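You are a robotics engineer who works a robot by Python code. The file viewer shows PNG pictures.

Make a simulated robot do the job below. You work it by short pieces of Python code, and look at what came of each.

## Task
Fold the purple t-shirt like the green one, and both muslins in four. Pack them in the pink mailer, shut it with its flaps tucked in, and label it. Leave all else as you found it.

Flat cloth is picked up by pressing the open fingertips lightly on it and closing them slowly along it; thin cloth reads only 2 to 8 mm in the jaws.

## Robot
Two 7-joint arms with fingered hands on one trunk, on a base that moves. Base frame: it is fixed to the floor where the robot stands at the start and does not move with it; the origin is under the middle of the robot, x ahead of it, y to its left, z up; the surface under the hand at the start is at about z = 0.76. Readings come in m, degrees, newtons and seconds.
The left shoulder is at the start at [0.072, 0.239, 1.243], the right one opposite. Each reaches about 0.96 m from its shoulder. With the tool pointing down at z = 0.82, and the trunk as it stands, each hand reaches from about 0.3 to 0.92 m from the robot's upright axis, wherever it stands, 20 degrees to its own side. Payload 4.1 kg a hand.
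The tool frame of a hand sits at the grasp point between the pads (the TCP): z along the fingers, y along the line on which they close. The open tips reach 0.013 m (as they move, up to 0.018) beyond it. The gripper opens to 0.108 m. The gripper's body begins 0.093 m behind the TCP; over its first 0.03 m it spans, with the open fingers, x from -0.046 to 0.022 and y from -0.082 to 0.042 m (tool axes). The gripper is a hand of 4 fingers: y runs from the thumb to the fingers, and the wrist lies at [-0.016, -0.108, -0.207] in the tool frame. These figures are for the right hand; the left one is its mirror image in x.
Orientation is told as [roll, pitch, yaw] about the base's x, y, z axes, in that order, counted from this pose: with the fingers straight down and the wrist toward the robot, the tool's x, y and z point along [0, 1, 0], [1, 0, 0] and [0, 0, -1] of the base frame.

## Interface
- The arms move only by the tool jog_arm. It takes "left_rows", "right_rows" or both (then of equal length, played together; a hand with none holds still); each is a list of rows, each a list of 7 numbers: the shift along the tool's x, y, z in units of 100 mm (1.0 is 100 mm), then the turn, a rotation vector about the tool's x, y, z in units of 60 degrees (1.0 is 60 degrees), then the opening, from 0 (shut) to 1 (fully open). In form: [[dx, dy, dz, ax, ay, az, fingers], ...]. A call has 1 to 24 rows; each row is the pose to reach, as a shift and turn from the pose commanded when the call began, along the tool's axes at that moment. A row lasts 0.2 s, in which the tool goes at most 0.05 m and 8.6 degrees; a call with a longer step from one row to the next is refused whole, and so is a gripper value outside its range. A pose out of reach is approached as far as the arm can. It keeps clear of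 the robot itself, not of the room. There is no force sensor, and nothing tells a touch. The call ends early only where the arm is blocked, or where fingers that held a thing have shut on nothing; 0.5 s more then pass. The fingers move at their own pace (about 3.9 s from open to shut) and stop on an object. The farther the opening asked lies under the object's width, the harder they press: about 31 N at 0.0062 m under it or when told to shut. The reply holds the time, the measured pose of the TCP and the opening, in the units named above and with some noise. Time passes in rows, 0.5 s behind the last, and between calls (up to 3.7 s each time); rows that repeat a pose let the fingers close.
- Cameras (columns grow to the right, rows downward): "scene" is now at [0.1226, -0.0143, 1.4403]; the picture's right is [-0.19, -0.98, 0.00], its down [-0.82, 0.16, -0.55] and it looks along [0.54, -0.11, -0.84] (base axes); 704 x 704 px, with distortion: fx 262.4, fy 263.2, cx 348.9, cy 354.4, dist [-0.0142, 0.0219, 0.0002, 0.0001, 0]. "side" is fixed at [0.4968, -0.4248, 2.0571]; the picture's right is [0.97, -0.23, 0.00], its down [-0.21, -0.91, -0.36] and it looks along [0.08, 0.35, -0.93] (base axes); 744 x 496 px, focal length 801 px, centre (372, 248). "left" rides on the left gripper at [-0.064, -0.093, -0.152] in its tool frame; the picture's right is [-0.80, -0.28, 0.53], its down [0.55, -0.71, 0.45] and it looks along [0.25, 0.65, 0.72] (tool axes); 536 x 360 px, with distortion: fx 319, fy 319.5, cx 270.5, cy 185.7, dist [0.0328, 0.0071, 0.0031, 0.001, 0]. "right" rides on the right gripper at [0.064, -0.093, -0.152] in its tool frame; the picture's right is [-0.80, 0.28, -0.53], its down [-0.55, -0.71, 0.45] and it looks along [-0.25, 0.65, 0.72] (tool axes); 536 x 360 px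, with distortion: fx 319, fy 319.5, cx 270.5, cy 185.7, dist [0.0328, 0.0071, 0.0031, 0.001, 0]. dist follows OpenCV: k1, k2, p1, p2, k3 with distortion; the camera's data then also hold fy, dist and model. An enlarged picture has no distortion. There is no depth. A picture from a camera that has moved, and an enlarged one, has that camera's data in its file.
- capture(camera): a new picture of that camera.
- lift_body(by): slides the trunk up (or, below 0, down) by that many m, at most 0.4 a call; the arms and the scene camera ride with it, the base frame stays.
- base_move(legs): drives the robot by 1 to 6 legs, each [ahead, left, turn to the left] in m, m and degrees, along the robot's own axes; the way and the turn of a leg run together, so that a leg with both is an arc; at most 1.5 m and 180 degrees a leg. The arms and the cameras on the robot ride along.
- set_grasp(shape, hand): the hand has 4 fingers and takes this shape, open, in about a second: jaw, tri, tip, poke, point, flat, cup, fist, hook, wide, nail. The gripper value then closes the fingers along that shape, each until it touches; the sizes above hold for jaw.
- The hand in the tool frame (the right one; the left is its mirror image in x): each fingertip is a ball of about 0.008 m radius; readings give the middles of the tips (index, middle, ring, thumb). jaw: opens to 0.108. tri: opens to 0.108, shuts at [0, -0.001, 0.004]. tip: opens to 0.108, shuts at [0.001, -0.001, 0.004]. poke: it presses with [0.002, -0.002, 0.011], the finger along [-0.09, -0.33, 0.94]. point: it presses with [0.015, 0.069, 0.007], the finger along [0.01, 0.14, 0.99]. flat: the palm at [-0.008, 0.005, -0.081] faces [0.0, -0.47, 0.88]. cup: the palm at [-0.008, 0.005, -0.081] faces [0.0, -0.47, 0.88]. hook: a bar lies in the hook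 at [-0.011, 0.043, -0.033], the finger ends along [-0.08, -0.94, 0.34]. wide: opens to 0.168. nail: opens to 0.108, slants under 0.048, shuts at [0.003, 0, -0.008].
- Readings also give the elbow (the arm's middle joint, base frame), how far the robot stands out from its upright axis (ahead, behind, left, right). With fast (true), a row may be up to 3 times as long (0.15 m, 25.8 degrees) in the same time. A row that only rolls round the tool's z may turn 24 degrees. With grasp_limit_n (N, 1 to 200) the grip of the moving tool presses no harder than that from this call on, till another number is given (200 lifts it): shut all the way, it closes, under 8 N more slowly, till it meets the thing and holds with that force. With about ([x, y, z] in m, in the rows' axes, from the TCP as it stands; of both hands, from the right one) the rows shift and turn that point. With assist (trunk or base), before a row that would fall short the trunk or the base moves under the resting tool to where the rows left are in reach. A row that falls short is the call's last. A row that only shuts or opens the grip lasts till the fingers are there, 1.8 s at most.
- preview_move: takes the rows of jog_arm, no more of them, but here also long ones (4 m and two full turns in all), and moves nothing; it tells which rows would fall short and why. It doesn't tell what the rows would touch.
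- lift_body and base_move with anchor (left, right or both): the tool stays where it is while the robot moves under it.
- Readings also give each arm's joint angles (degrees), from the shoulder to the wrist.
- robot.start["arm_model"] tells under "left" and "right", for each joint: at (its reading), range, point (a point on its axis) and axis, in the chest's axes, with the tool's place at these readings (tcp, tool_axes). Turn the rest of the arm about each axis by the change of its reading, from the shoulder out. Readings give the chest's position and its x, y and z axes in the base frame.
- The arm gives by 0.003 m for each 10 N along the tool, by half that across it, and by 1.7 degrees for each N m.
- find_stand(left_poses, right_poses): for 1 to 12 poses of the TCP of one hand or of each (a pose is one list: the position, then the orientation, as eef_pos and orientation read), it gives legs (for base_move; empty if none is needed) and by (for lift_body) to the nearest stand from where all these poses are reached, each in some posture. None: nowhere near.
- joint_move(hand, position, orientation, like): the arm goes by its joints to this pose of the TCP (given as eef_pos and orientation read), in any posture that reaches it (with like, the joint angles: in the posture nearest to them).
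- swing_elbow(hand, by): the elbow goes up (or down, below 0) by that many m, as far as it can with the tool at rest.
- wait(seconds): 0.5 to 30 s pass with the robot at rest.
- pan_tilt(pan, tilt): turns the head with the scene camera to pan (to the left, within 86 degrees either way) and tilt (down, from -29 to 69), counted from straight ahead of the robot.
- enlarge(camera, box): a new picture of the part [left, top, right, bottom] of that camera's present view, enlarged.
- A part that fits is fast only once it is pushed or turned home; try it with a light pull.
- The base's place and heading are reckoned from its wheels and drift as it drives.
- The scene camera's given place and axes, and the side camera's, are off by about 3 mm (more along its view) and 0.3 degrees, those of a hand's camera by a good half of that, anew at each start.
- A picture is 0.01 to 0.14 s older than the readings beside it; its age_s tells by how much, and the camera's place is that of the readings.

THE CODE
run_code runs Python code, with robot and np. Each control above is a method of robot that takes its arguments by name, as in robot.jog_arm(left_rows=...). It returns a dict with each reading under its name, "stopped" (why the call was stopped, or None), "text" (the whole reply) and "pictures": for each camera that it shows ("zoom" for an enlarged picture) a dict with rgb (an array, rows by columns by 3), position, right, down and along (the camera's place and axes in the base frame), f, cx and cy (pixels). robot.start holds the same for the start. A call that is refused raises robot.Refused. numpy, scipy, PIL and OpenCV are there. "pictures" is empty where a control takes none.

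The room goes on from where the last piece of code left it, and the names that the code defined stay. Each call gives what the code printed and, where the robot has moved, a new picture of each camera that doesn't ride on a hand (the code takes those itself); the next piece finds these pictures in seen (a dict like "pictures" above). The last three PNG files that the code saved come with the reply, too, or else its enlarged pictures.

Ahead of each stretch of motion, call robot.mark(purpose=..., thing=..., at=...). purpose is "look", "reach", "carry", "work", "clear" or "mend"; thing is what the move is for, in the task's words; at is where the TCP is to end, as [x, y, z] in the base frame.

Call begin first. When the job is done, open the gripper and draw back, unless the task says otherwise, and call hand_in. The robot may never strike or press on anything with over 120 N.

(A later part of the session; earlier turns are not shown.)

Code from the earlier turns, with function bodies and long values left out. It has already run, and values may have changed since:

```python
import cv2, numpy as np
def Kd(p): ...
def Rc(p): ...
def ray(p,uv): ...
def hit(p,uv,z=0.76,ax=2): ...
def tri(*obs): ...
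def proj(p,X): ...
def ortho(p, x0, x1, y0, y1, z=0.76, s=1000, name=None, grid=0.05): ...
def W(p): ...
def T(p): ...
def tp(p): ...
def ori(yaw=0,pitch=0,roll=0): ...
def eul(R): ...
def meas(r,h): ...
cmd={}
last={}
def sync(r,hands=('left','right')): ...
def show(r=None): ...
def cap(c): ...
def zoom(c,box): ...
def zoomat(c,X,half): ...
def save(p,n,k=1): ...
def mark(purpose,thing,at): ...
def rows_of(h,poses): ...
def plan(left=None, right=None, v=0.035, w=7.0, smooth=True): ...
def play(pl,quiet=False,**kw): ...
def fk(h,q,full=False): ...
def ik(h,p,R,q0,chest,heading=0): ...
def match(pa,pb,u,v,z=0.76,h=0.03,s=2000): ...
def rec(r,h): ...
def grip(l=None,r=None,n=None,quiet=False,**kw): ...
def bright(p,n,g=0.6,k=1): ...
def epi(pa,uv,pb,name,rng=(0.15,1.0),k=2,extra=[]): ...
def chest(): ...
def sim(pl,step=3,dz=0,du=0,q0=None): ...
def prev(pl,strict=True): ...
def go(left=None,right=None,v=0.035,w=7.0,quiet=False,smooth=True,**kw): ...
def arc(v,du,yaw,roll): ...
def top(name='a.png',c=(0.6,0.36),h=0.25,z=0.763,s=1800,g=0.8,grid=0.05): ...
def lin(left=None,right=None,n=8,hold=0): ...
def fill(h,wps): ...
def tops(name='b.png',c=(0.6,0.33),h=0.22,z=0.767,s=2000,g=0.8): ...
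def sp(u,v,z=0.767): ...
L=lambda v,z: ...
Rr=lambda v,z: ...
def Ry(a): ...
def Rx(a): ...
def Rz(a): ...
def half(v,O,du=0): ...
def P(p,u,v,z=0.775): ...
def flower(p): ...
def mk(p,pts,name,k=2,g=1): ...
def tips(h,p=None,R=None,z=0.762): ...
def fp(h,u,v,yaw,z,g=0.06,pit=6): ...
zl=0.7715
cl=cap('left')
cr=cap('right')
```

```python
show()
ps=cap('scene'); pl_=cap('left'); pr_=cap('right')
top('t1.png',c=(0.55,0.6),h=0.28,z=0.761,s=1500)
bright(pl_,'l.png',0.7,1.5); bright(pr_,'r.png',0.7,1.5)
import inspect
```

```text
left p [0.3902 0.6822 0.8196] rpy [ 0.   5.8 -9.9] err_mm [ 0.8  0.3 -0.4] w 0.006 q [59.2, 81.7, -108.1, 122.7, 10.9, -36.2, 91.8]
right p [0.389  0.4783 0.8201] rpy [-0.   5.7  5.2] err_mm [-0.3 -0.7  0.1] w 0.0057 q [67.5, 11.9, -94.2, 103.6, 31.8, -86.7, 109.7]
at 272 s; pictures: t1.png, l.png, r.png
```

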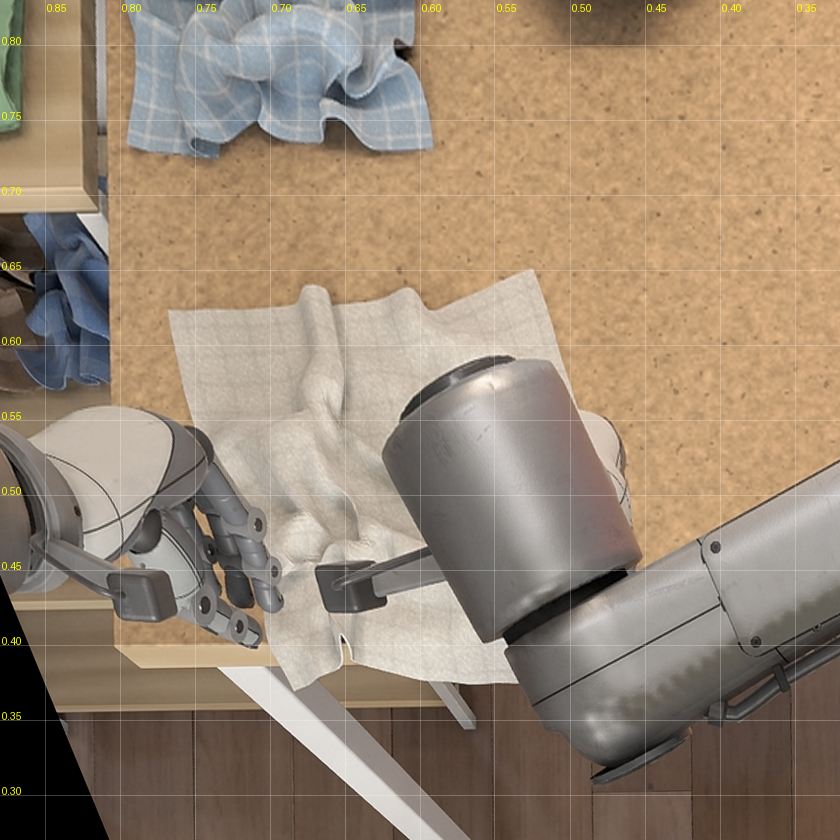

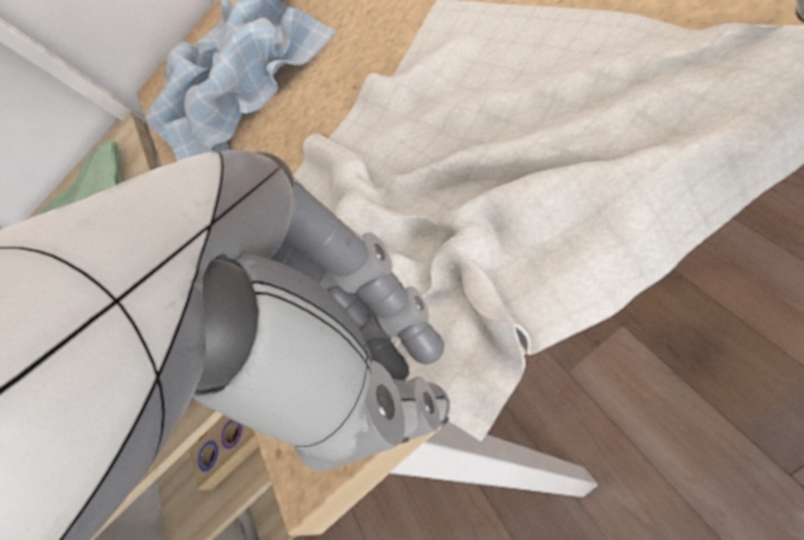

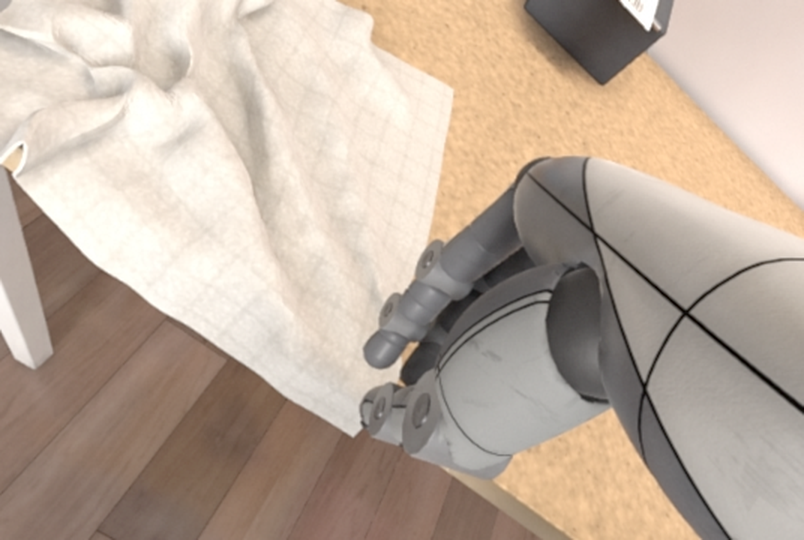

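```python
zl=zoomat('scene',[0.39,0.67,0.76],0.06); bright(zl,'a.png',0.8)
zs=zoomat('side',[0.39,0.47,0.76],0.07); bright(zs,'b.png',0.8)
print(hit(pl_,(481/1.5,440/1.5),0.755),hit(pr_,(355/1.5,437/1.5),0.755))
print(zl['rgb'].shape,zs['rgb'].shape)
sd=cap('side');bright(sd,'c.png',0.8,1.5)
```

```text
[0.3772 0.6911 0.755 ] [0.3829 0.4607 0.755 ]
(704, 704, 3) (496, 744, 3)
at 272 s; pictures: a.png, b.png, c.png
```

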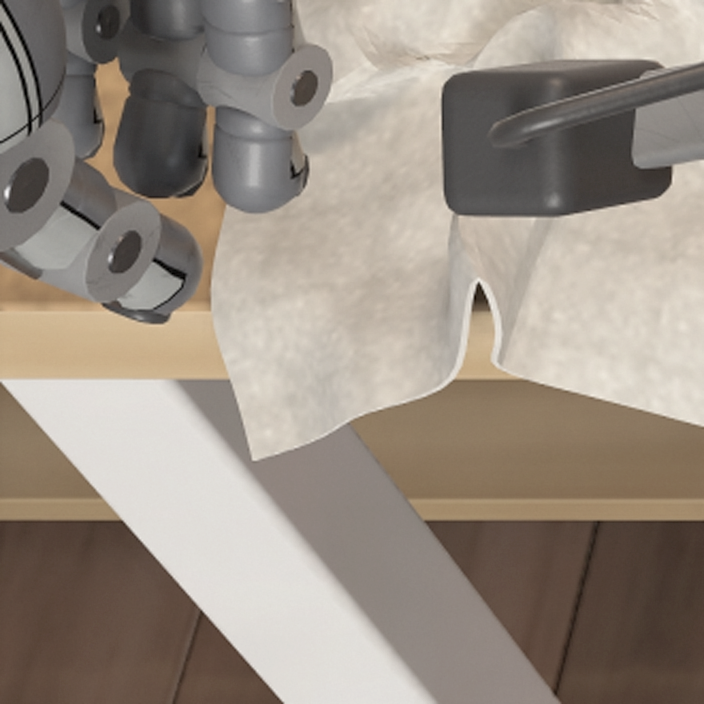

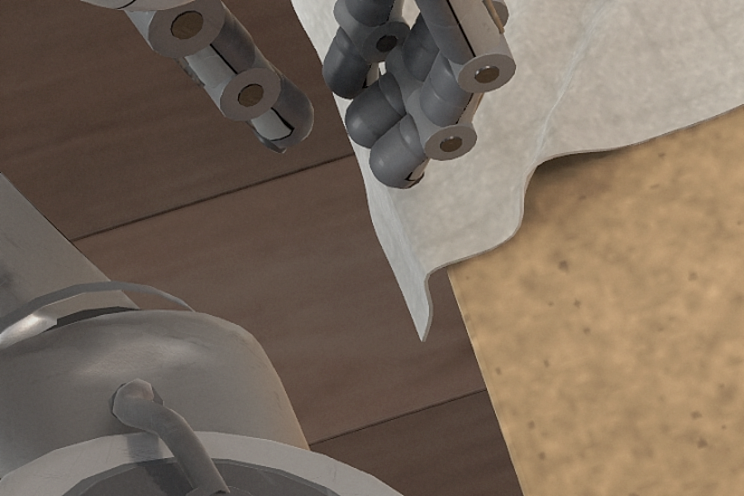

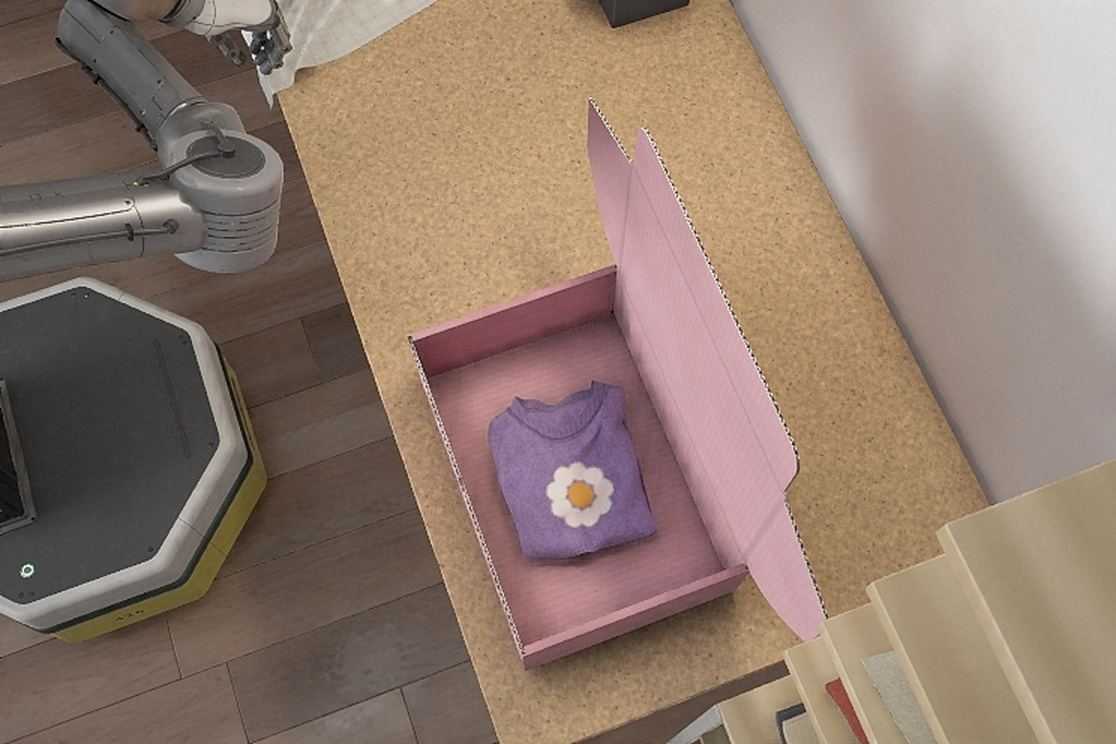

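```python
print(tri((zl,(253,460)),(pl_,(481/1.5,440/1.5))))
print(tri((zs,(423,341)),(pr_,(355/1.5,437/1.5))))
print('left edge at table edge',hit(zl,(212,305),0.762),' ripple',hit(zl,(478,282),0.775), hit(zl,(455,385),0.75))
print('right edge at table edge',hit(zs,(450,266),0.762),hit(zs,(430,275),0.76))
print(tips('left'),tips('right'))
print(chest())
```

```text
(array([0.383 , 0.6967, 0.7352]), np.float64(0.000706954464997858))
(array([0.392 , 0.4542, 0.7336]), np.float64(0.0018505008457285247))
left edge at table edge [0.4004 0.6998 0.762 ]  ripple [0.3987 0.6457 0.775 ] [0.3909 0.6563 0.75  ]
right edge at table edge [0.4085 0.4562 0.762 ] [0.4023 0.4567 0.76  ]
[array([0.3982, 0.6724, 0.762 ]), array([0.402 , 0.6901, 0.762 ]), array([0.4052, 0.707 , 0.762 ]), array([0.378, 0.684, 0.762])] [array([0.3984, 0.4886, 0.762 ]), array([0.4008, 0.4697, 0.762 ]), array([0.4026, 0.4528, 0.762 ]), array([0.3764, 0.4783, 0.762 ])]
(array([-0.1025,  0.328 ,  1.2415]), np.float64(0.9171380417823458))
at 272 s; pictures: none, as the robot has not moved
```

```python
am=robot.start['arm_model']
for h in ('left','right'):
    js=am[h]['joints'] if 'joints' in am[h] else am[h]
    print(h,[j['range'] for j in js] if isinstance(js,list) else js.keys())
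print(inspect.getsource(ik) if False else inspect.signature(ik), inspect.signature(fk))
Rc=ori(0,-74)
L=[([0.345,0.684,0.79],ori(-4,-40),0.4),([0.36,0.684,0.752],Rc,0.5),([0.405,0.684,0.752],Rc,0.5),([0.391,0.684,0.768],Rc,0.0),
   ([0.42,0.69,0.90],ori(5,-50)),([0.42,0.64,1.04],ori(30,-30)),([0.40,0.47,1.05],ori(90,-15)),([0.40,0.68,0.87],ori(90,0)),([0.40,0.49,0.78],ori(90,-35))]
Rr=[([0.345,0.47,0.79],ori(3,-40),0.4),([0.36,0.47,0.752],Rc,0.5),([0.405,0.47,0.752],Rc,0.5),([0.391,0.47,0.768],Rc,0.0),
   ([0.44,0.46,0.90],ori(5,-50)),([0.54,0.43,1.04],ori(30,-30)),([0.645,0.47,1.05],ori(90,-15)),([0.645,0.68,0.87],ori(90,0)),([0.645,0.49,0.78],ori(90,-35))]
pl=plan(left=L,right=Rr)
sim(pl,step=4)
```

```text
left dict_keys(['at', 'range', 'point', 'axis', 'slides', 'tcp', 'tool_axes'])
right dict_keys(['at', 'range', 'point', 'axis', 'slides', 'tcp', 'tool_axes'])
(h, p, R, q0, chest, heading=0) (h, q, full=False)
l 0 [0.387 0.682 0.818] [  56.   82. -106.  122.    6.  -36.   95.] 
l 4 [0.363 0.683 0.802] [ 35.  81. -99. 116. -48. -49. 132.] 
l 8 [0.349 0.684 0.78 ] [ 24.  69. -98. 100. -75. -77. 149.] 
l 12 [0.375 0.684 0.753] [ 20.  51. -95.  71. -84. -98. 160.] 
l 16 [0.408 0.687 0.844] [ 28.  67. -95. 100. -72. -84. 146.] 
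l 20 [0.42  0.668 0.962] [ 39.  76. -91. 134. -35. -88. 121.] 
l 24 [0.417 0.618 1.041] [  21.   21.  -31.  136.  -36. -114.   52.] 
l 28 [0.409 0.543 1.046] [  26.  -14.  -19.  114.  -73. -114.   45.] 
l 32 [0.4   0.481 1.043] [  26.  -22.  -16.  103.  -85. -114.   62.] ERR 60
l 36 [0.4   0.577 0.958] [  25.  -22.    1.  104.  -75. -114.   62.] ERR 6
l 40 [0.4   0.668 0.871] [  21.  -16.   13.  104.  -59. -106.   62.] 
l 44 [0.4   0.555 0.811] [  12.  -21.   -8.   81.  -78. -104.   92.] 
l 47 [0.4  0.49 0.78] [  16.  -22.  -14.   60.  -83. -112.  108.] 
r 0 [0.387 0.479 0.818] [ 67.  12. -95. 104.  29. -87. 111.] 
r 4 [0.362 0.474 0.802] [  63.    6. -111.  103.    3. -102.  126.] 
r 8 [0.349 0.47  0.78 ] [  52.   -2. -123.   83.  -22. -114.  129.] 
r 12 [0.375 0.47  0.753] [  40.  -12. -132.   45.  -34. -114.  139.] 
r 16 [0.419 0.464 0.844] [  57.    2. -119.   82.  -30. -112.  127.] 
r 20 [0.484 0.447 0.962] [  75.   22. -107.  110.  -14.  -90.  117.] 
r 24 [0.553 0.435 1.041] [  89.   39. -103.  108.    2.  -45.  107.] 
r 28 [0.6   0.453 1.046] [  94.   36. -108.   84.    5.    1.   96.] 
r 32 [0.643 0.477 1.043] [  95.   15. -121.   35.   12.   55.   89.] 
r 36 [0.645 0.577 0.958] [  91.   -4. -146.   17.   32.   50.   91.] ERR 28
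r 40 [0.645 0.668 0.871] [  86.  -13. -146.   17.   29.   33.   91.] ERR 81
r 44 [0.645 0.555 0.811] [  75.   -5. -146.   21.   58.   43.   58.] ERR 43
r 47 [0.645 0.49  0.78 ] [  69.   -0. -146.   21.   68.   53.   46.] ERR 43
at 272 s; pictures: none, as the robot has not moved
```

```python
for h in ('left','right'):
    print(h,am[h]['range'],np.round(am[h]['point'],3).tolist(),np.round(am[h]['at'],0))
o=fk('left',np.array(last['left_joint angles']),True)
for x in o: print(np.round(x,3))
print(last['text'])
import dis
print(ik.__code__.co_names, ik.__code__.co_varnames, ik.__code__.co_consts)
```

```text
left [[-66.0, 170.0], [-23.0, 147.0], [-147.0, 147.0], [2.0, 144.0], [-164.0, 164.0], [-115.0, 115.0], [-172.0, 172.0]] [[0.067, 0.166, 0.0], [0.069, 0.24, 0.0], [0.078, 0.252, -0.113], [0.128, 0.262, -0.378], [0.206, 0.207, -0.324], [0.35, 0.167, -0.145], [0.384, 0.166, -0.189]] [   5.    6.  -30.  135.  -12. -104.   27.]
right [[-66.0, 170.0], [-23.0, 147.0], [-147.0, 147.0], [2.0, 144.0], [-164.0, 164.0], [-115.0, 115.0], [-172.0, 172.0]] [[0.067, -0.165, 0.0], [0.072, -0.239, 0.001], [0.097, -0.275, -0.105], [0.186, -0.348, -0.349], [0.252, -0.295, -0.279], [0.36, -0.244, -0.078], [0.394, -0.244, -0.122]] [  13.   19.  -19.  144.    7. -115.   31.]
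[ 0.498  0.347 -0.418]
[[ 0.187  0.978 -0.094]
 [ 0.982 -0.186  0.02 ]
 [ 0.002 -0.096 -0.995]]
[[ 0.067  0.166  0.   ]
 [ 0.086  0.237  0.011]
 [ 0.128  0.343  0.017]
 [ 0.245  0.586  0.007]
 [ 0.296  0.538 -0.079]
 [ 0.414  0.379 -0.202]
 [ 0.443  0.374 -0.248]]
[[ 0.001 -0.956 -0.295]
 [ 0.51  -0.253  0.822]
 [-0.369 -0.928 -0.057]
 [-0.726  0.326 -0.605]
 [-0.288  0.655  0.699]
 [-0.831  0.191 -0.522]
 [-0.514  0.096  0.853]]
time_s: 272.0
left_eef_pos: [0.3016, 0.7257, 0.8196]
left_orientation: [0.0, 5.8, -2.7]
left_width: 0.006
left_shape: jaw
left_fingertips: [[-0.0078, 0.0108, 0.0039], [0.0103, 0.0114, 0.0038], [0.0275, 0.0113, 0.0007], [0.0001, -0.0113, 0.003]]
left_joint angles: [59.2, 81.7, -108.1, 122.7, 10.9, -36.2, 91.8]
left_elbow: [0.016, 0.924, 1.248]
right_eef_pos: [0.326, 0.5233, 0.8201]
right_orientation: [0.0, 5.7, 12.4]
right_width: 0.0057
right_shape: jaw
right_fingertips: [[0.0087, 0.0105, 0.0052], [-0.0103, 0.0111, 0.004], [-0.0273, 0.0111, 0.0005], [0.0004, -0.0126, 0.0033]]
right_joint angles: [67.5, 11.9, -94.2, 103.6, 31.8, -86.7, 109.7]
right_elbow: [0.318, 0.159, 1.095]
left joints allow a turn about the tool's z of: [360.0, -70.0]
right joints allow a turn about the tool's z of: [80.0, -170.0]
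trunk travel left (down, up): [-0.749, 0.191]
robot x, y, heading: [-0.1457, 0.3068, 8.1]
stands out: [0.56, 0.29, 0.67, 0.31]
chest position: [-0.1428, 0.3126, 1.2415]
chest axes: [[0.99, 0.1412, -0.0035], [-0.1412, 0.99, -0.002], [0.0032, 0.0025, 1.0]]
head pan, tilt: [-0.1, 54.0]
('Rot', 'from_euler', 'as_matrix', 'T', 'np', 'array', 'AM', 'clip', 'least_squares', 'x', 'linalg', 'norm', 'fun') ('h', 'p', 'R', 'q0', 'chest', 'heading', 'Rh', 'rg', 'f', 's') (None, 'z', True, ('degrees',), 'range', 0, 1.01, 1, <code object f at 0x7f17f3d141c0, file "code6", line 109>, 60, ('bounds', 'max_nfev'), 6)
at 272 s; pictures: none, as the robot has not moved
```

```python
def armpts(h,q,c,hd):
    p,R,pts,ax=fk(h,q,True);Rh=Rz(hd)
    f=lambda x:c+Rh@x
    p=f(p);R=Rh@R;sx=1 if h=='right' else -1
    return dict(sh=f(pts[1]),el=f(pts[3]),wr=f(pts[5]),tcp=p,cam=p+R@[sx*0.064,-0.093,-0.152],palm=p+R@[-sx*0.012,-0.02,-0.11])
def caps(a): return [(a['sh'],a['el'],0.06),(a['el'],a['wr'],0.055),(a['wr'],a['palm'],0.05),(a['palm'],a['tcp'],0.04),(a['wr'],a['cam'],0.025)]
def segd(a,b,c,d):
    t=np.linspace(0,1,9)[:,None];A=a+(b-a)*t;B=c+(d-c)*t
    return np.linalg.norm(A[:,None]-B[None],axis=2).min()
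def clear(aL,aR): return min(segd(x[0],x[1],y[0],y[1])-x[2]-y[2] for x in caps(aL) for y in caps(aR))
RG=np.array(am['left']['range'])
def ev(pl,c,hd,q0,step=3,verbose=False):
    q={h:np.array(q0[h],float) for h in pl};N=len(pl['left']);worst=0;cl=1;mg=99
    for i in sorted(set(list(range(0,N,step))+[N-1])):
        A={};es=[]
        for h in pl:
            q[h],e=ik(h,pl[h][i][0],pl[h][i][1],q[h],c,hd);worst=max(worst,e);A[h]=armpts(h,q[h],c,hd);es.append(e)
            mg=min(mg,np.min(np.minimum(q[h]-RG[:,0],RG[:,1]-q[h])))
        d=clear(A['left'],A['right']);cl=min(cl,d)
        if verbose: print(i,q['left'].round(0),q['right'].round(0),np.round(es),'cl %.2f'%d,'elL',A['left']['el'].round(2),'elR',A['right']['el'].round(2))
    return worst,cl,mg,q
def withcmd(l,r,f):
    old={h:list(cmd[h]) for h in cmd}
    cmd['left']=[np.array(l[0],float),l[1],0];cmd['right']=[np.array(r[0],float),r[1],0]
    try: return f()
    finally:
        for h in old: cmd[h]=old[h]
c0,hd0=chest();q0={h:last[h+'_joint angles'] for h in('left','right')}
import time
def trial(cb,hd,v0,p1,p2,p3,verbose=False,yw=-90,dz=0):
    # hands lifted in front of the robot at the old stand, then ride to the new stand
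    l0=np.array([0.46,0.62,1.05]);r0=np.array([0.46,0.375,1.05]);R0=ori(0,-10)
    qq={}
    for h,p in(('left',l0),('right',r0)): qq[h],_=ik(h,p,R0,np.array(q0[h]),c0,hd0)
    c=np.array([cb[0],cb[1],c0[2]+dz]);M=Rz(hd-hd0)
    l1=c+M@(l0-c0);r1=c+M@(r0-c0);R1=M@R0
    pl=withcmd((l1,R1),(r1,R1),lambda:plan(left=[([0.645,v0,1.05],ori(yw,p1)),([0.645,v0-0.21,0.87],ori(yw,p2)),([0.645,v0-0.1,0.87],ori(yw,(p2+p3)/2)),([0.645,v0-0.02,0.78],ori(yw,p3))],
       right=[([0.40,v0,1.05],ori(yw,p1)),([0.40,v0-0.21,0.87],ori(yw,p2)),([0.40,v0-0.1,0.87],ori(yw,(p2+p3)/2)),([0.40,v0-0.02,0.78],ori(yw,p3))]))
    return ev(pl,c,hd,qq,3,verbose)[:3]
t=time.time()
for cb,hd in(((-0.1,0.33),0),((-0.1,0.33),-25),((-0.1,0.55),-20),((-0.05,0.6),-35),((0,0.75),-45),((0,0.75),-30)):
    for v0 in(0.42,):
        for ps_ in((10,10,-30),(20,20,0)):
            print(cb,hd,v0,ps_,np.round(trial(cb,hd,v0,*ps_),2))
print(time.time()-t)
```

```text
(-0.1, 0.33) 0 0.42 (10, 10, -30) [20.98 -0.07  1.  ]
(-0.1, 0.33) 0 0.42 (20, 20, 0) [17.25 -0.07  1.  ]
(-0.1, 0.33) -25 0.42 (10, 10, -30) [100.67   0.03   1.  ]
(-0.1, 0.33) -25 0.42 (20, 20, 0) [28.45  0.03  1.  ]
(-0.1, 0.55) -20 0.42 (10, 10, -30) [21.64  0.01  1.  ]
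(-0.1, 0.55) -20 0.42 (20, 20, 0) [27.8   0.01  1.  ]
(-0.05, 0.6) -35 0.42 (10, 10, -30) [2.5  0.04 1.  ]
(-0.05, 0.6) -35 0.42 (20, 20, 0) [0.   0.04 1.  ]
(0, 0.75) -45 0.42 (10, 10, -30) [0.01 0.05 1.  ]
(0, 0.75) -45 0.42 (20, 20, 0) [70.83  0.05  1.  ]
(0, 0.75) -30 0.42 (10, 10, -30) [28.37  0.04  1.  ]
(0, 0.75) -30 0.42 (20, 20, 0) [52.7   0.04  1.  ]
9.138901472091675
at 272 s; pictures: none, as the robot has not moved
```

```python
print(trial((-0.03,0.68),-40,0.45,0,0,-30,True))
print(trial((-0.05,0.62),-35,0.42,0,0,-30,True))
bright(cap('scene'),'a.png',0.7,1.4)
```

```text
0 [ 81.  87. -99. 138.  28. -56.  93.] [  81.   31.  -80.  126.   38. -104.  111.] [0. 0.] cl 0.06 elL [0.53 0.96 1.33] elR [0.13 0.15 1.22]
3 [  87.   84. -102.  128.   44.  -37.   67.] [  88.   23.  -81.  123.   55. -114.  134.] [0. 0.] cl 0.05 elL [0.54 0.94 1.35] elR [0.18 0.19 1.26]
6 [ 89.  78. -97. 115.  84. -32.  19.] [  98.   16.  -83.  116.   78. -114.  159.] [0. 0.] cl 0.05 elL [0.55 0.9  1.35] elR [0.21 0.24 1.31]
9 [ 85.  66. -92. 101.  96. -34.   1.] [  93.   18.  -85.  114.   78. -113.  163.] [0. 0.] cl 0.07 elL [0.57 0.83 1.32] elR [0.2  0.23 1.28]
12 [ 82.  52. -93.  88.  94. -31.   1.] [  87.   24.  -93.  112.   67. -105.  157.] [0. 0.] cl 0.07 elL [0.57 0.74 1.27] elR [0.17 0.18 1.25]
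15 [ 77.  37. -90.  68.  98. -32.  -7.] [  82.   28. -100.  106.   58.  -96.  151.] [0. 0.] cl 0.07 elL [0.54 0.66 1.21] elR [0.14 0.16 1.22]
18 [ 67.  52. -87.  87.  82. -16.   1.] [  83.   14. -104.  104.   58. -110.  162.] [0. 0.] cl 0.07 elL [0.57 0.78 1.19] elR [0.2  0.23 1.19]
21 [ 59.  58. -97.  89.  72.  13.   4.] [  82.   -7. -115.   88.   64. -114.  171.] [0. 0.] cl 0.07 elL [0.56 0.84 1.16] elR [0.24 0.35 1.15]
23 [  55.   58. -100.   85.   69.   23.    6.] [  79.  -15. -121.   78.   66. -114.  171.] [0. 1.] cl 0.07 elL [0.55 0.85 1.14] elR [0.24 0.4  1.12]
(np.float64(0.6577864257982001), np.float64(0.04547326692139058), np.float64(1.0000000000000142))
0 [ 81.  87. -99. 138.  28. -56.  93.] [  81.   31.  -80.  126.   38. -104.  111.] [0. 0.] cl 0.06 elL [0.48 0.95 1.33] elR [0.15 0.1  1.22]
3 [  87.   83. -102.  128.   43.  -38.   69.] [  87.   24.  -81.  123.   54. -114.  133.] [0. 0.] cl 0.04 elL [0.49 0.92 1.35] elR [0.19 0.15 1.25]
6 [ 91.  76. -99. 115.  80. -31.  23.] [  97.   18.  -83.  117.   76. -114.  157.] [0. 0.] cl 0.05 elL [0.51 0.88 1.35] elR [0.22 0.2  1.31]
9 [ 85.  65. -88.  99. 103. -39.  -9.] [  96.   16.  -84.  112.   84. -114.  169.] [0. 0.] cl 0.07 elL [0.53 0.81 1.32] elR [0.23 0.2  1.3 ]
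12 [ 82.  52. -90.  87. 100. -35.  -8.] [  90.   23.  -92.  113.   74. -107.  163.] [0. 0.] cl 0.07 elL [0.54 0.73 1.27] elR [0.2  0.15 1.27]
15 [ 78.  36. -88.  68. 101. -35. -14.] [ 84.  28. -99. 109.  63. -99. 157.] [0. 0.] cl 0.07 elL [0.52 0.64 1.22] elR [0.17 0.12 1.23]
18 [ 72.  42. -86.  75.  99. -25. -16.] [  83.   20. -104.  105.   61. -105.  163.] [0. 0.] cl 0.07 elL [0.53 0.69 1.19] elR [0.2  0.16 1.21]
21 [ 53.  52. -69.  84. 107. -18. -39.] [  83.    0. -110.   93.   66. -114.  171.] [0. 2.] cl 0.07 elL [0.52 0.81 1.13] elR [0.25 0.27 1.17]
24 [ 34.  47. -44.  77. 120. -29. -69.] [  79.  -16. -121.   74.   70. -114.  171.] [0. 3.] cl 0.06 elL [0.47 0.85 1.04] elR [0.25 0.37 1.12]
(np.float64(2.5665066283721867), np.float64(0.04190809827003702), np.float64(1.0000000000000142))
at 272 s; pictures: a.png
```

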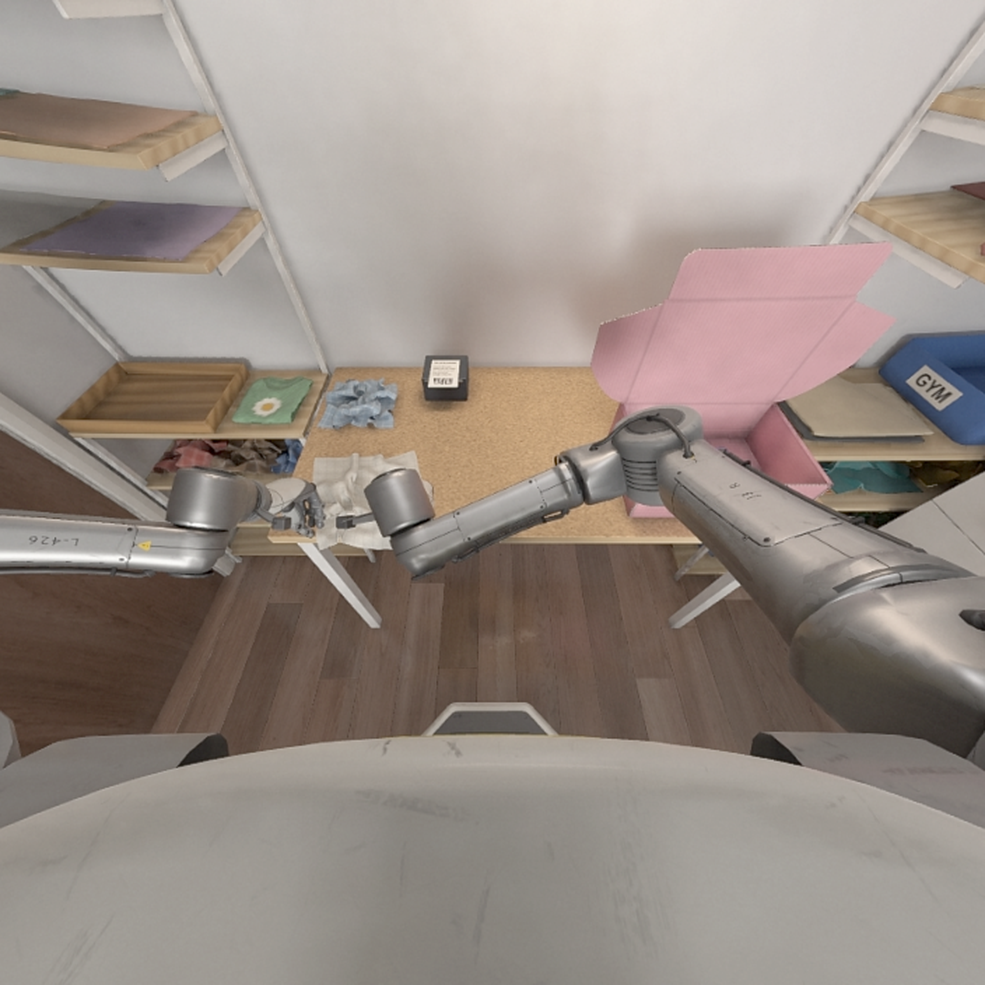

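```python
ps=cap('scene');print('wall foot',hit(ps,(200/1.4,610/1.4),0),hit(ps,(150/1.4,720/1.4),0))
def trial(cb,hd,v0,p1,p2,p3,verbose=False,yw=-90,dz=0,rr=35,rl=0,tw=0):
    l0=np.array([0.46,0.66,1.05]);r0=np.array([0.46,0.415,1.05]);RL=ori(0,-10,rl);RR=ori(0,-10,rr)
    qq={}
    for h,p,R0 in(('left',l0,RL),('right',r0,RR)): qq[h],_=ik(h,p,R0,np.array(q0[h]),c0,hd0)
    c=np.array([cb[0],cb[1],c0[2]+dz]);M=Rz(hd-hd0)
    l1=c+M@(l0-c0);r1=c+M@(r0-c0);l1[2]=r1[2]=1.05
    f=lambda u,y,ro:[([u,v0,1.05],ori(y,p1,ro)),([u,v0-0.21,0.87],ori(y,p2,ro)),([u,v0-0.1,0.87],ori(y,(p2+p3)/2,ro)),([u,v0-0.02,0.78],ori(y,p3,ro))]
    pl=withcmd((l1,M@RL),(r1,M@RR),lambda:plan(left=f(0.645,yw,rl),right=f(0.40,yw+tw,rr)))
    return ev(pl,c,hd,qq,3,verbose)[:3]
for cb,hd in(((-0.1,0.33),0),((-0.1,0.33),-20),((-0.1,0.5),-20),((-0.1,0.55),-25)):
    for v0 in(0.40,0.46):
        for rr in(30,45):
            print(cb,hd,v0,rr,np.round(trial(cb,hd,v0,10,10,-20,rr=rr,rl=15,tw=8),2))
```

```text
Traceback (most recent call last):
  File "code95", line 1, in <module>
    ps=cap('scene');print('wall foot',hit(ps,(200/1.4,610/1.4),0),hit(ps,(150/1.4,720/1.4),0))
                                      ~~~^^^^^^^^^^^^^^^^^^^^^^^^
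  File "code4", line 17, in hit
    o,v=ray(p,uv); return o+v*(z-o[ax])/v[ax]
        ~~~^^^^^^
  File "code4", line 15, in ray
    v=Rc(p)@np.array([n[0],n[1],1]); return np.array(p['position'],float),v/np.linalg.norm(v)
      ~~^^^
TypeError: 'numpy.ndarray' object is not callable
at 272 s; pictures: none, as the robot has not moved
```

```python
def Rc(p): return np.array([p['right'],p['down'],p['along']],float).T
print(tri((zl,(253,460)),(pl_,(481/1.5,440/1.5))))
ps=cap('scene');print('wall foot',hit(ps,(200/1.4,610/1.4),0),hit(ps,(150/1.4,720/1.4),0))
def trial(cb,hd,v0,p1,p2,p3,verbose=False,yw=-90,dz=0,rr=35,rl=0,tw=0):
    l0=np.array([0.46,0.66,1.05]);r0=np.array([0.46,0.415,1.05]);RL=ori(0,-10,rl);RR=ori(0,-10,rr)
    qq={}
    for h,p,R0 in(('left',l0,RL),('right',r0,RR)): qq[h],_=ik(h,p,R0,np.array(q0[h]),c0,hd0)
    c=np.array([cb[0],cb[1],c0[2]+dz]);M=Rz(hd-hd0)
    l1=c+M@(l0-c0);r1=c+M@(r0-c0);l1[2]=r1[2]=1.05
    f=lambda u,y,ro:[([u,v0,1.05],ori(y,p1,ro)),([u,v0-0.21,0.87],ori(y,p2,ro)),([u,v0-0.1,0.87],ori(y,(p2+p3)/2,ro)),([u,v0-0.02,0.78],ori(y,p3,ro))]
    pl=withcmd((l1,M@RL),(r1,M@RR),lambda:plan(left=f(0.645,yw,rl),right=f(0.40,yw+tw,rr)))
    return ev(pl,c,hd,qq,3,verbose)[:3]
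print(ori(0,0,30)[:,2],ori(0,-74,30)[:,2])
for cb,hd in(((-0.1,0.33),0),((-0.1,0.33),-20),((-0.1,0.5),-20),((-0.1,0.55),-25)):
    for v0 in(0.40,0.46):
        for rr in(30,45):
            print(cb,hd,v0,rr,np.round(trial(cb,hd,v0,10,10,-20,rr=rr,rl=15,tw=8),2))
```

```text
(array([0.383 , 0.6967, 0.7353]), np.float64(0.0007085263573054179))
wall foot [0.4914 1.4745 0.    ] [0.1285 1.4561 0.    ]
[ 0.     0.5   -0.866] [ 0.8325  0.5    -0.2387]
(-0.1, 0.33) 0 0.4 30 [94.9   0.06  1.  ]
(-0.1, 0.33) 0 0.4 45 [12.76  0.09  1.  ]
(-0.1, 0.33) 0 0.46 30 [100.23   0.06   1.  ]
(-0.1, 0.33) 0 0.46 45 [24.93  0.09  1.  ]
(-0.1, 0.33) -20 0.4 30 [60.26  0.09  1.  ]
(-0.1, 0.33) -20 0.4 45 [16.13  0.09  1.  ]
(-0.1, 0.33) -20 0.46 30 [61.48  0.09  1.  ]
(-0.1, 0.33) -20 0.46 45 [51.48  0.09  1.  ]
(-0.1, 0.5) -20 0.4 30 [33.43  0.09  1.  ]
(-0.1, 0.5) -20 0.4 45 [0.01 0.12 1.  ]
(-0.1, 0.5) -20 0.46 30 [46.27  0.09  1.  ]
(-0.1, 0.5) -20 0.46 45 [0.01 0.12 1.  ]
(-0.1, 0.55) -25 0.4 30 [15.81  0.09  1.  ]
(-0.1, 0.55) -25 0.4 45 [0.01 0.12 1.  ]
(-0.1, 0.55) -25 0.46 30 [25.44  0.09  1.  ]
(-0.1, 0.55) -25 0.46 45 [0.01 0.12 1.  ]
at 272 s; pictures: none, as the robot has not moved
```

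```python
print(trial((-0.1025,0.328),0.9,0.40,10,10,-20,True,rr=45,rl=15,tw=8))
print(trial((-0.1,0.5),-20,0.44,5,5,-25,True,rr=42,rl=10,tw=5))
print(trial((-0.1,0.5),-20,0.44,5,5,-25,True,rr=42,rl=10,tw=5,dz=0.1))
```

```text
0 [  83.   84. -101.  139.   27.  -70.   87.] [ 53.  38. -69. 128.   8. -66. 119.] [0. 0.] cl 0.15 elL [0.15 0.9  1.33] elR [ 0.29 -0.07  1.08]
3 [  87.   78. -101.  132.   32.  -58.   71.] [ 51.  29. -69. 130.   0. -88. 129.] [0. 0.] cl 0.11 elL [0.19 0.88 1.34] elR [ 0.29 -0.02  1.04]
6 [  92.   70. -103.  123.   44.  -44.   49.] [  50.   18.  -69.  129.   -5. -110.  138.] [0. 0.] cl 0.09 elL [0.23 0.84 1.35] elR [0.29 0.05 1.01]
9 [  98.   60. -104.  111.   70.  -34.   17.] [  28.  -11.  -52.  117.  -40. -114.  113.] [0. 0.] cl 0.10 elL [0.28 0.78 1.37] elR [0.15 0.2  0.92]
12 [ 93.  48. -89.  92.  99. -45. -27.] [  22.  -22.  -49.  108.  -56. -114.  117.] [ 0. 12.] cl 0.13 elL [0.32 0.72 1.33] elR [0.1  0.27 0.92]
15 [ 90.  35. -86.  78. 103. -49. -40.] [  16.  -22.  -46.  109.  -60. -114.  120.] [0. 4.] cl 0.12 elL [0.35 0.65 1.29] elR [0.07 0.26 0.91]
18 [ 88.  23. -88.  68.  99. -45. -38.] [   6.  -12.  -44.  116.  -55. -107.  121.] [0. 0.] cl 0.15 elL [0.37 0.58 1.25] elR [0.03 0.19 0.88]
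21 [ 84.   8. -88.  50.  99. -44. -43.] [ -1.  -2. -39. 118. -49. -96. 125.] [0. 0.] cl 0.14 elL [0.35 0.49 1.2 ] elR [-0.02  0.13  0.86]
24 [ 76.  23. -82.  65. 102. -36. -50.] [   3.   -7.  -48.  103.  -61. -100.  130.] [0. 0.] cl 0.15 elL [0.35 0.6  1.18] elR [0.01 0.16 0.87]
27 [ 60.  27. -64.  58. 114. -41. -79.] [   8.  -13.  -54.   76.  -68. -102.  142.] [0. 0.] cl 0.12 elL [0.32 0.66 1.1 ] elR [0.03 0.2  0.88]
29 [ 56.  24. -55.  49. 119. -47. -92.] [  10.  -16.  -55.   63.  -69. -102.  148.] [0. 0.] cl 0.11 elL [0.31 0.65 1.07] elR [0.04 0.23 0.89]
(np.float64(11.528746895959221), np.float64(0.08992122436055364), np.float64(1.0000000000000036))
0 [  82.   87. -100.  138.   28.  -63.   87.] [ 56.  37. -70. 128.   9. -70. 119.] [0. 0.] cl 0.16 elL [0.33 0.96 1.34] elR [ 0.14 -0.01  1.09]
3 [  86.   83. -101.  130.   37.  -48.   67.] [ 55.  27. -71. 130.   4. -94. 130.] [0. 0.] cl 0.13 elL [0.35 0.93 1.34] elR [0.17 0.05 1.06]
6 [  93.   75. -105.  119.   59.  -34.   37.] [  70.   21.  -83.  130.   16. -114.  163.] [0. 0.] cl 0.12 elL [0.38 0.89 1.36] elR [0.23 0.09 1.14]
9 [ 90.  65. -92. 103.  94. -39.  -9.] [  70.   20.  -80.  128.   23. -114.  171.] [ 0. 52.] cl 0.13 elL [0.41 0.83 1.34] elR [0.23 0.1  1.13]
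12 [ 87.  53. -89.  90. 100. -42. -22.] [  59.   22.  -79.  128.   14. -114.  171.] [ 0. 59.] cl 0.14 elL [0.44 0.76 1.31] elR [0.19 0.08 1.07]
15 [ 84.  40. -91.  79.  96. -38. -20.] [  51.   27.  -82.  126.    6. -114.  171.] [ 0. 25.] cl 0.16 elL [0.45 0.68 1.26] elR [0.14 0.05 1.04]
18 [ 81.  25. -90.  61.  97. -38. -25.] [  45.   32.  -84.  121.    1. -110.  171.] [0. 0.] cl 0.16 elL [0.43 0.6  1.21] elR [0.1  0.02 1.02]
21 [ 72.  41. -86.  78.  97. -25. -29.] [  29.   11.  -73.  105.  -29. -114.  144.] [0. 0.] cl 0.16 elL [0.44 0.71 1.19] elR [0.06 0.16 0.91]
24 [ 51.  44. -62.  75. 112. -28. -63.] [  29.   -1.  -83.   81.  -37. -114.  148.] [0. 0.] cl 0.16 elL [0.4  0.79 1.09] elR [0.07 0.24 0.91]
26 [ 43.  42. -51.  69. 119. -34. -78.] [  28.   -7.  -86.   69.  -38. -113.  152.] [0. 0.] cl 0.16 elL [0.37 0.8  1.05] elR [0.07 0.28 0.91]
(np.float64(59.08213127245408), np.float64(0.12231728302406392), np.float64(1.0000000000000142))
0 [  69.   80. -103.  132.   11.  -62.   96.] [ 46.  35. -75. 119.  -3. -60. 119.] [0. 0.] cl 0.16 elL [0.35 0.94 1.38] elR [0.1  0.01 1.13]
3 [  76.   77. -105.  124.   18.  -45.   79.] [ 42.  25. -74. 121. -10. -83. 127.] [0. 0.] cl 0.13 elL [0.37 0.92 1.39] elR [0.11 0.06 1.09]
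6 [  88.   69. -116.  113.   33.  -25.   58.] [  39.   12.  -73.  117.  -16. -104.  135.] [0. 0.] cl 0.12 elL [0.4  0.86 1.43] elR [0.12 0.14 1.05]
9 [  89.   60. -106.  101.   85.  -25.   -3.] [  27.   -6.  -65.  107.  -33. -114.  130.] [0. 0.] cl 0.15 elL [0.42 0.81 1.42] elR [0.08 0.27 1.01]
12 [ 83.  48. -98.  86.  98. -31. -23.] [  23.   -4.  -63.  105.  -35. -113.  135.] [0. 0.] cl 0.16 elL [0.44 0.74 1.37] elR [0.05 0.26 1.  ]
15 [ 79.  34. -98.  71.  98. -30. -24.] [  18.    7.  -61.  106.  -32. -101.  138.] [0. 0.] cl 0.16 elL [0.44 0.66 1.31] elR [0.   0.19 0.98]
18 [ 73.  15. -89.  43. 103. -35. -40.] [ 15.  16. -58. 102. -29. -89. 143.] [0. 0.] cl 0.16 elL [0.4  0.56 1.24] elR [-0.03  0.14  0.98]
21 [ 65.  32. -84.  63. 105. -23. -46.] [ 17.   7. -68.  89. -41. -96. 146.] [0. 0.] cl 0.16 elL [0.42 0.68 1.22] elR [-0.    0.2   0.98]
24 [ 46.  32. -54.  53. 119. -35. -86.] [ 19.  -7. -77.  60. -47. -98. 156.] [0. 0.] cl 0.16 elL [0.37 0.73 1.13] elR [0.03 0.29 0.99]
26 [  43.   27.  -41.   40.  123.  -45. -102.] [ 20. -14. -80.  43. -48. -96. 162.] [0. 0.] cl 0.15 elL [0.36 0.71 1.11] elR [0.04 0.33 1.  ]
(np.float64(0.014020858893754156), np.float64(0.12231951003188615), np.float64(1.0000000000000142))
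at 272 s; pictures: none, as the robot has not moved
```

```python
def trial2(cb,hd,v0,p1,p2,p3,verbose=False,yw=-90,dz=0,rr=35,rl=0,tw=0,du=0):
    l0=np.array([0.46,0.66,1.05]);r0=np.array([0.46,0.415,1.05]);RL=ori(0,-10,rl);RR=ori(0,-10,rr)
    qq={}
    for h,p,R0 in(('left',l0,RL),('right',r0,RR)): qq[h],_=ik(h,p,R0,np.array(q0[h]),c0,hd0)
    c=np.array([cb[0],cb[1],c0[2]+dz]);M=Rz(hd-hd0)
    l1=c+M@(l0-c0);r1=c+M@(r0-c0);l1[2]=r1[2]=1.05
    f=lambda u,y,ro:[([u,v0,1.05],ori(y,p1,ro)),([u,v0+0.21,0.87],ori(y,p2,ro)),([u,v0+0.1,0.87],ori(y,(p2+p3)/2,ro)),([u,v0+0.02,0.78],ori(y,p3,ro))]
    pl=withcmd((l1,M@RL),(r1,M@RR),lambda:plan(left=f(0.645,yw,rl),right=f(0.40,yw+tw,rr)))
    return ev(pl,c,hd,qq,3,verbose)[:3]
for rr,rl in((20,10),(35,20)):
    print(trial2((-0.1025,0.328),0.9,0.30,20,25,32,True,rr=rr,rl=rl,tw=5))
```

```text
0 [  82.   86. -100.  139.   28.  -64.   88.] [ 72.  33. -77. 127.  25. -89. 116.] [0. 0.] cl 0.09 elL [0.14 0.9  1.33] elR [ 0.35 -0.01  1.17]
3 [  88.   76. -101.  132.   38.  -57.   71.] [  69.   31.  -73.  130.   29. -104.  130.] [0. 0.] cl 0.06 elL [0.2  0.87 1.34] elR [0.35 0.01 1.15]
6 [  95.   63. -101.  121.   54.  -49.   48.] [  72.   31.  -73.  133.   40. -114.  152.] [0. 0.] cl 0.04 elL [0.27 0.8  1.36] elR [0.35 0.01 1.17]
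9 [ 97.  49. -97. 105.  78. -47.  16.] [  75.   34.  -72.  134.   55. -114.  171.] [ 0. 14.] cl 0.04 elL [0.32 0.73 1.36] elR [ 0.36 -0.01  1.2 ]
12 [ 95.  33. -87.  80.  97. -58. -21.] [  66.   38.  -60.  134.   61. -114.  171.] [ 0. 58.] cl 0.06 elL [0.36 0.62 1.32] elR [ 0.33 -0.04  1.16]
15 [ 92.  26. -84.  66. 102. -64. -39.] [  56.   31.  -56.  130.   52. -114.  171.] [ 0. 79.] cl 0.08 elL [0.36 0.59 1.29] elR [ 0.31 -0.02  1.08]
18 [ 86.  32. -88.  71.  98. -60. -42.] [  47.   14.  -61.  117.   31. -114.  171.] [ 0. 65.] cl 0.09 elL [0.36 0.64 1.26] elR [0.27 0.07 1.  ]
21 [ 80.  36. -90.  70.  96. -56. -47.] [  41.   -3.  -63.   98.   16. -114.  171.] [ 0. 34.] cl 0.09 elL [0.35 0.68 1.23] elR [0.22 0.17 0.96]
24 [ 82.  26. -92.  64.  94. -57. -42.] [  37.    7.  -62.  110.   18. -114.  171.] [ 0. 26.] cl 0.09 elL [0.36 0.61 1.21] elR [0.22 0.1  0.94]
27 [ 79.   7. -93.  41.  93. -58. -47.] [  30.   15.  -62.  113.   17. -111.  170.] [0. 0.] cl 0.07 elL [0.35 0.5  1.16] elR [0.18 0.04 0.92]
29 [ 76.  -5. -88.  21.  90. -58. -56.] [  27.   19.  -62.  113.   16. -105.  169.] [6. 0.] cl 0.05 elL [0.32 0.43 1.13] elR [0.17 0.01 0.92]
(np.float64(79.2629471950753), np.float64(0.03996505459088314), np.float64(1.0000000000000142))
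0 [  84.   80. -102.  140.   27.  -77.   86.] [ 61.  37. -73. 129.  14. -76. 118.] [0. 0.] cl 0.12 elL [0.18 0.89 1.33] elR [ 0.32 -0.05  1.12]
3 [  89.   71. -102.  133.   33.  -69.   71.] [ 58.  33. -71. 133.  12. -94. 131.] [0. 0.] cl 0.08 elL [0.23 0.85 1.34] elR [ 0.31 -0.03  1.1 ]
6 [  94.   61. -102.  123.   44.  -57.   52.] [  55.   27.  -67.  135.   13. -113.  144.] [0. 0.] cl 0.06 elL [0.28 0.79 1.35] elR [0.31 0.   1.06]
9 [  99.   49. -102.  110.   62.  -47.   25.] [  64.   34.  -73.  139.   29. -114.  171.] [ 0. 23.] cl 0.07 elL [0.32 0.72 1.36] elR [ 0.33 -0.03  1.13]
12 [ 98.  36. -93.  89.  86. -50. -13.] [  51.   35.  -61.  140.   28. -114.  171.] [ 0. 69.] cl 0.10 elL [0.35 0.64 1.34] elR [ 0.29 -0.06  1.07]
15 [ 94.  31. -91.  79.  93. -53. -33.] [  39.   24.  -60.  134.   10. -114.  171.] [ 0. 84.] cl 0.14 elL [0.36 0.62 1.31] elR [ 0.24 -0.    0.98]
18 [ 88.  37. -94.  83.  89. -48. -35.] [  15.  -22.  -47.  103.  -42. -114.  135.] [ 0. 14.] cl 0.11 elL [0.35 0.67 1.28] elR [0.07 0.26 0.91]
21 [ 82.  40. -97.  82.  86. -44. -40.] [  21.  -22.  -53.   88.  -30. -112.  154.] [0. 0.] cl 0.10 elL [0.34 0.7  1.24] elR [0.09 0.27 0.92]
24 [ 83.  31. -99.  77.  83. -47. -34.] [  16.  -14.  -51.  100.  -29. -111.  150.] [0. 0.] cl 0.10 elL [0.36 0.64 1.23] elR [0.08 0.21 0.89]
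27 [  80.   15. -101.   60.   82.  -47.  -34.] [   7.   -4.  -48.  107.  -25. -101.  149.] [0. 0.] cl 0.10 elL [0.36 0.55 1.18] elR [0.04 0.14 0.87]
29 [  78.    7. -101.   49.   83.  -47.  -38.] [  5.  -0. -47. 107. -23. -96. 149.] [0. 0.] cl 0.10 elL [0.35 0.5  1.15] elR [0.02 0.12 0.86]
(np.float64(84.02234628432878), np.float64(0.06479485301401278), np.float64(1.0000000000000036))
at 272 s; pictures: none, as the robot has not moved
```

```python
def pv(paths):
    r=robot.preview_move(**{h+'_rows':rows_of(h,paths[h]) for h in paths});return r['text']
def cand(cb,hd,v0,p1,p2,p3,yw=-90,dz=0,rr=35,rl=0,tw=0,d=-1):
    c=np.array([cb[0],cb[1],c0[2]+dz]);M=Rz(hd0-hd)
    X=lambda p,R:(c0+M@(np.array(p)-c),M@R,0.0)
    out={}
    for h,vv,u,y,ro in(('left',0.68,0.645,yw,rl),('right',0.47,0.40,yw+tw,rr)):
        a=[(np.array([0.36,vv,0.77]),ori(0,-72,ro),0.0),(np.array([0.39,vv,0.77]),ori(0,-72,ro),0.0),(np.array([0.43,vv,0.9]),ori(0,-45,ro),0.0),(np.array([0.46,0.66 if h=='left' else 0.415,1.05]),ori(0,-10,ro),0.0)]
        a+=[X([u,v0,1.05],ori(y,p1,ro)),X([u,v0+d*0.1,0.96],ori(y,(p1+p2)/2,ro)),X([u,v0+d*0.21,0.87],ori(y,p2,ro)),X([u,v0+d*0.1,0.87],ori(y,(p2+p3)/2,ro)),X([u,v0+d*0.02,0.78],ori(y,p3,ro))]
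        out[h]=a
    return pv(out)
for cb,hd in(((-0.1025,0.328),0.9),((-0.1,0.5),-20),((-0.08,0.6),-30)):
    for rr in (25,45):
        print(cb,hd,rr,cand(cb,hd,0.43,0,0,-25,rr=rr,rl=5,tw=5)[:420],'\n')
```

```text
(-0.1025, 0.328) 0.9 25 left hand would fall short: row 7, 9 (row 7: the arm would meet the other arm; short by 0.046 m and 0.0 degrees; the last pose is in reach with the trunk moved by -0.05 m; with assist the robot looks for a place from which the rows are in reach)
right hand would fall short: row 5, 6, 7, 8, 9 (row 5: joint 6, 7 at its end (1 is at the shoulder); short by 0.03 m and 39.0 degrees; no clear posture reaches the last pose  

(-0.1025, 0.328) 0.9 45 left hand would fall short: row 9 (row 9: the arm is stretched; short by 0.028 m and 3.0 degrees; the last pose is in reach with the trunk moved by -0.05 m; with assist the robot looks for a place from which the rows are in reach)
right hand would fall short: row 5, 6, 7, 8, 9 (row 5: the arm would meet the robot's body; short by 0.024 m and 34.0 degrees; the last pose is in reach with the trunk moved by -0.65 m; wit 

(-0.1, 0.5) -20 25 right hand would fall short: row 5, 6, 7, 8, 9 (row 5: joint 6, 7 at its end (1 is at the shoulder); short by 0.025 m and 21.0 degrees; the last pose is in reach with the trunk moved by -0.25 m; with assist the robot looks for a place from which the rows are in reach)
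left fingertips at the last pose, as now bent (base frame): [[0.556, 0.571, 0.78], [0.571, 0.58, 0.782], [0.586, 0.59, 0.786], [0.553, 0.593, 0.772]]
r 

(-0.1, 0.5) -20 45 right hand would fall short: row 5, 6 (row 5: the arm would meet the robot's body; short by 0.018 m and 16.0 degrees; another posture of the arm reaches the last pose; with assist the robot looks for a place from which the rows are in reach)
left fingertips at the last pose, as now bent (base frame): [[0.556, 0.571, 0.78], [0.571, 0.58, 0.782], [0.586, 0.59, 0.786], [0.553, 0.593, 0.772]]
right fingertips at the last 

(-0.08, 0.6) -30 25 right hand would fall short: row 5, 6, 8, 9 (row 5: joint 6, 7 at its end (1 is at the shoulder); short by 0.013 m and 11.0 degrees; another posture of the arm reaches the last pose; with assist the robot looks for a place from which the rows are in reach)
left fingertips at the last pose, as now bent (base frame): [[0.546, 0.597, 0.78], [0.56, 0.609, 0.782], [0.573, 0.621, 0.786], [0.539, 0.619, 0.772]]
right finger 

(-0.08, 0.6) -30 45 right hand would fall short: row 5 (row 5: the arm would meet the robot's body; short by 0.007 m and 6.0 degrees; another posture of the arm reaches the last pose; with assist the robot looks for a place from which the rows are in reach)
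left fingertips at the last pose, as now bent (base frame): [[0.546, 0.597, 0.78], [0.56, 0.609, 0.782], [0.573, 0.621, 0.786], [0.539, 0.619, 0.772]]
right fingertips at the last po
at 272 s; pictures: scene, side
```

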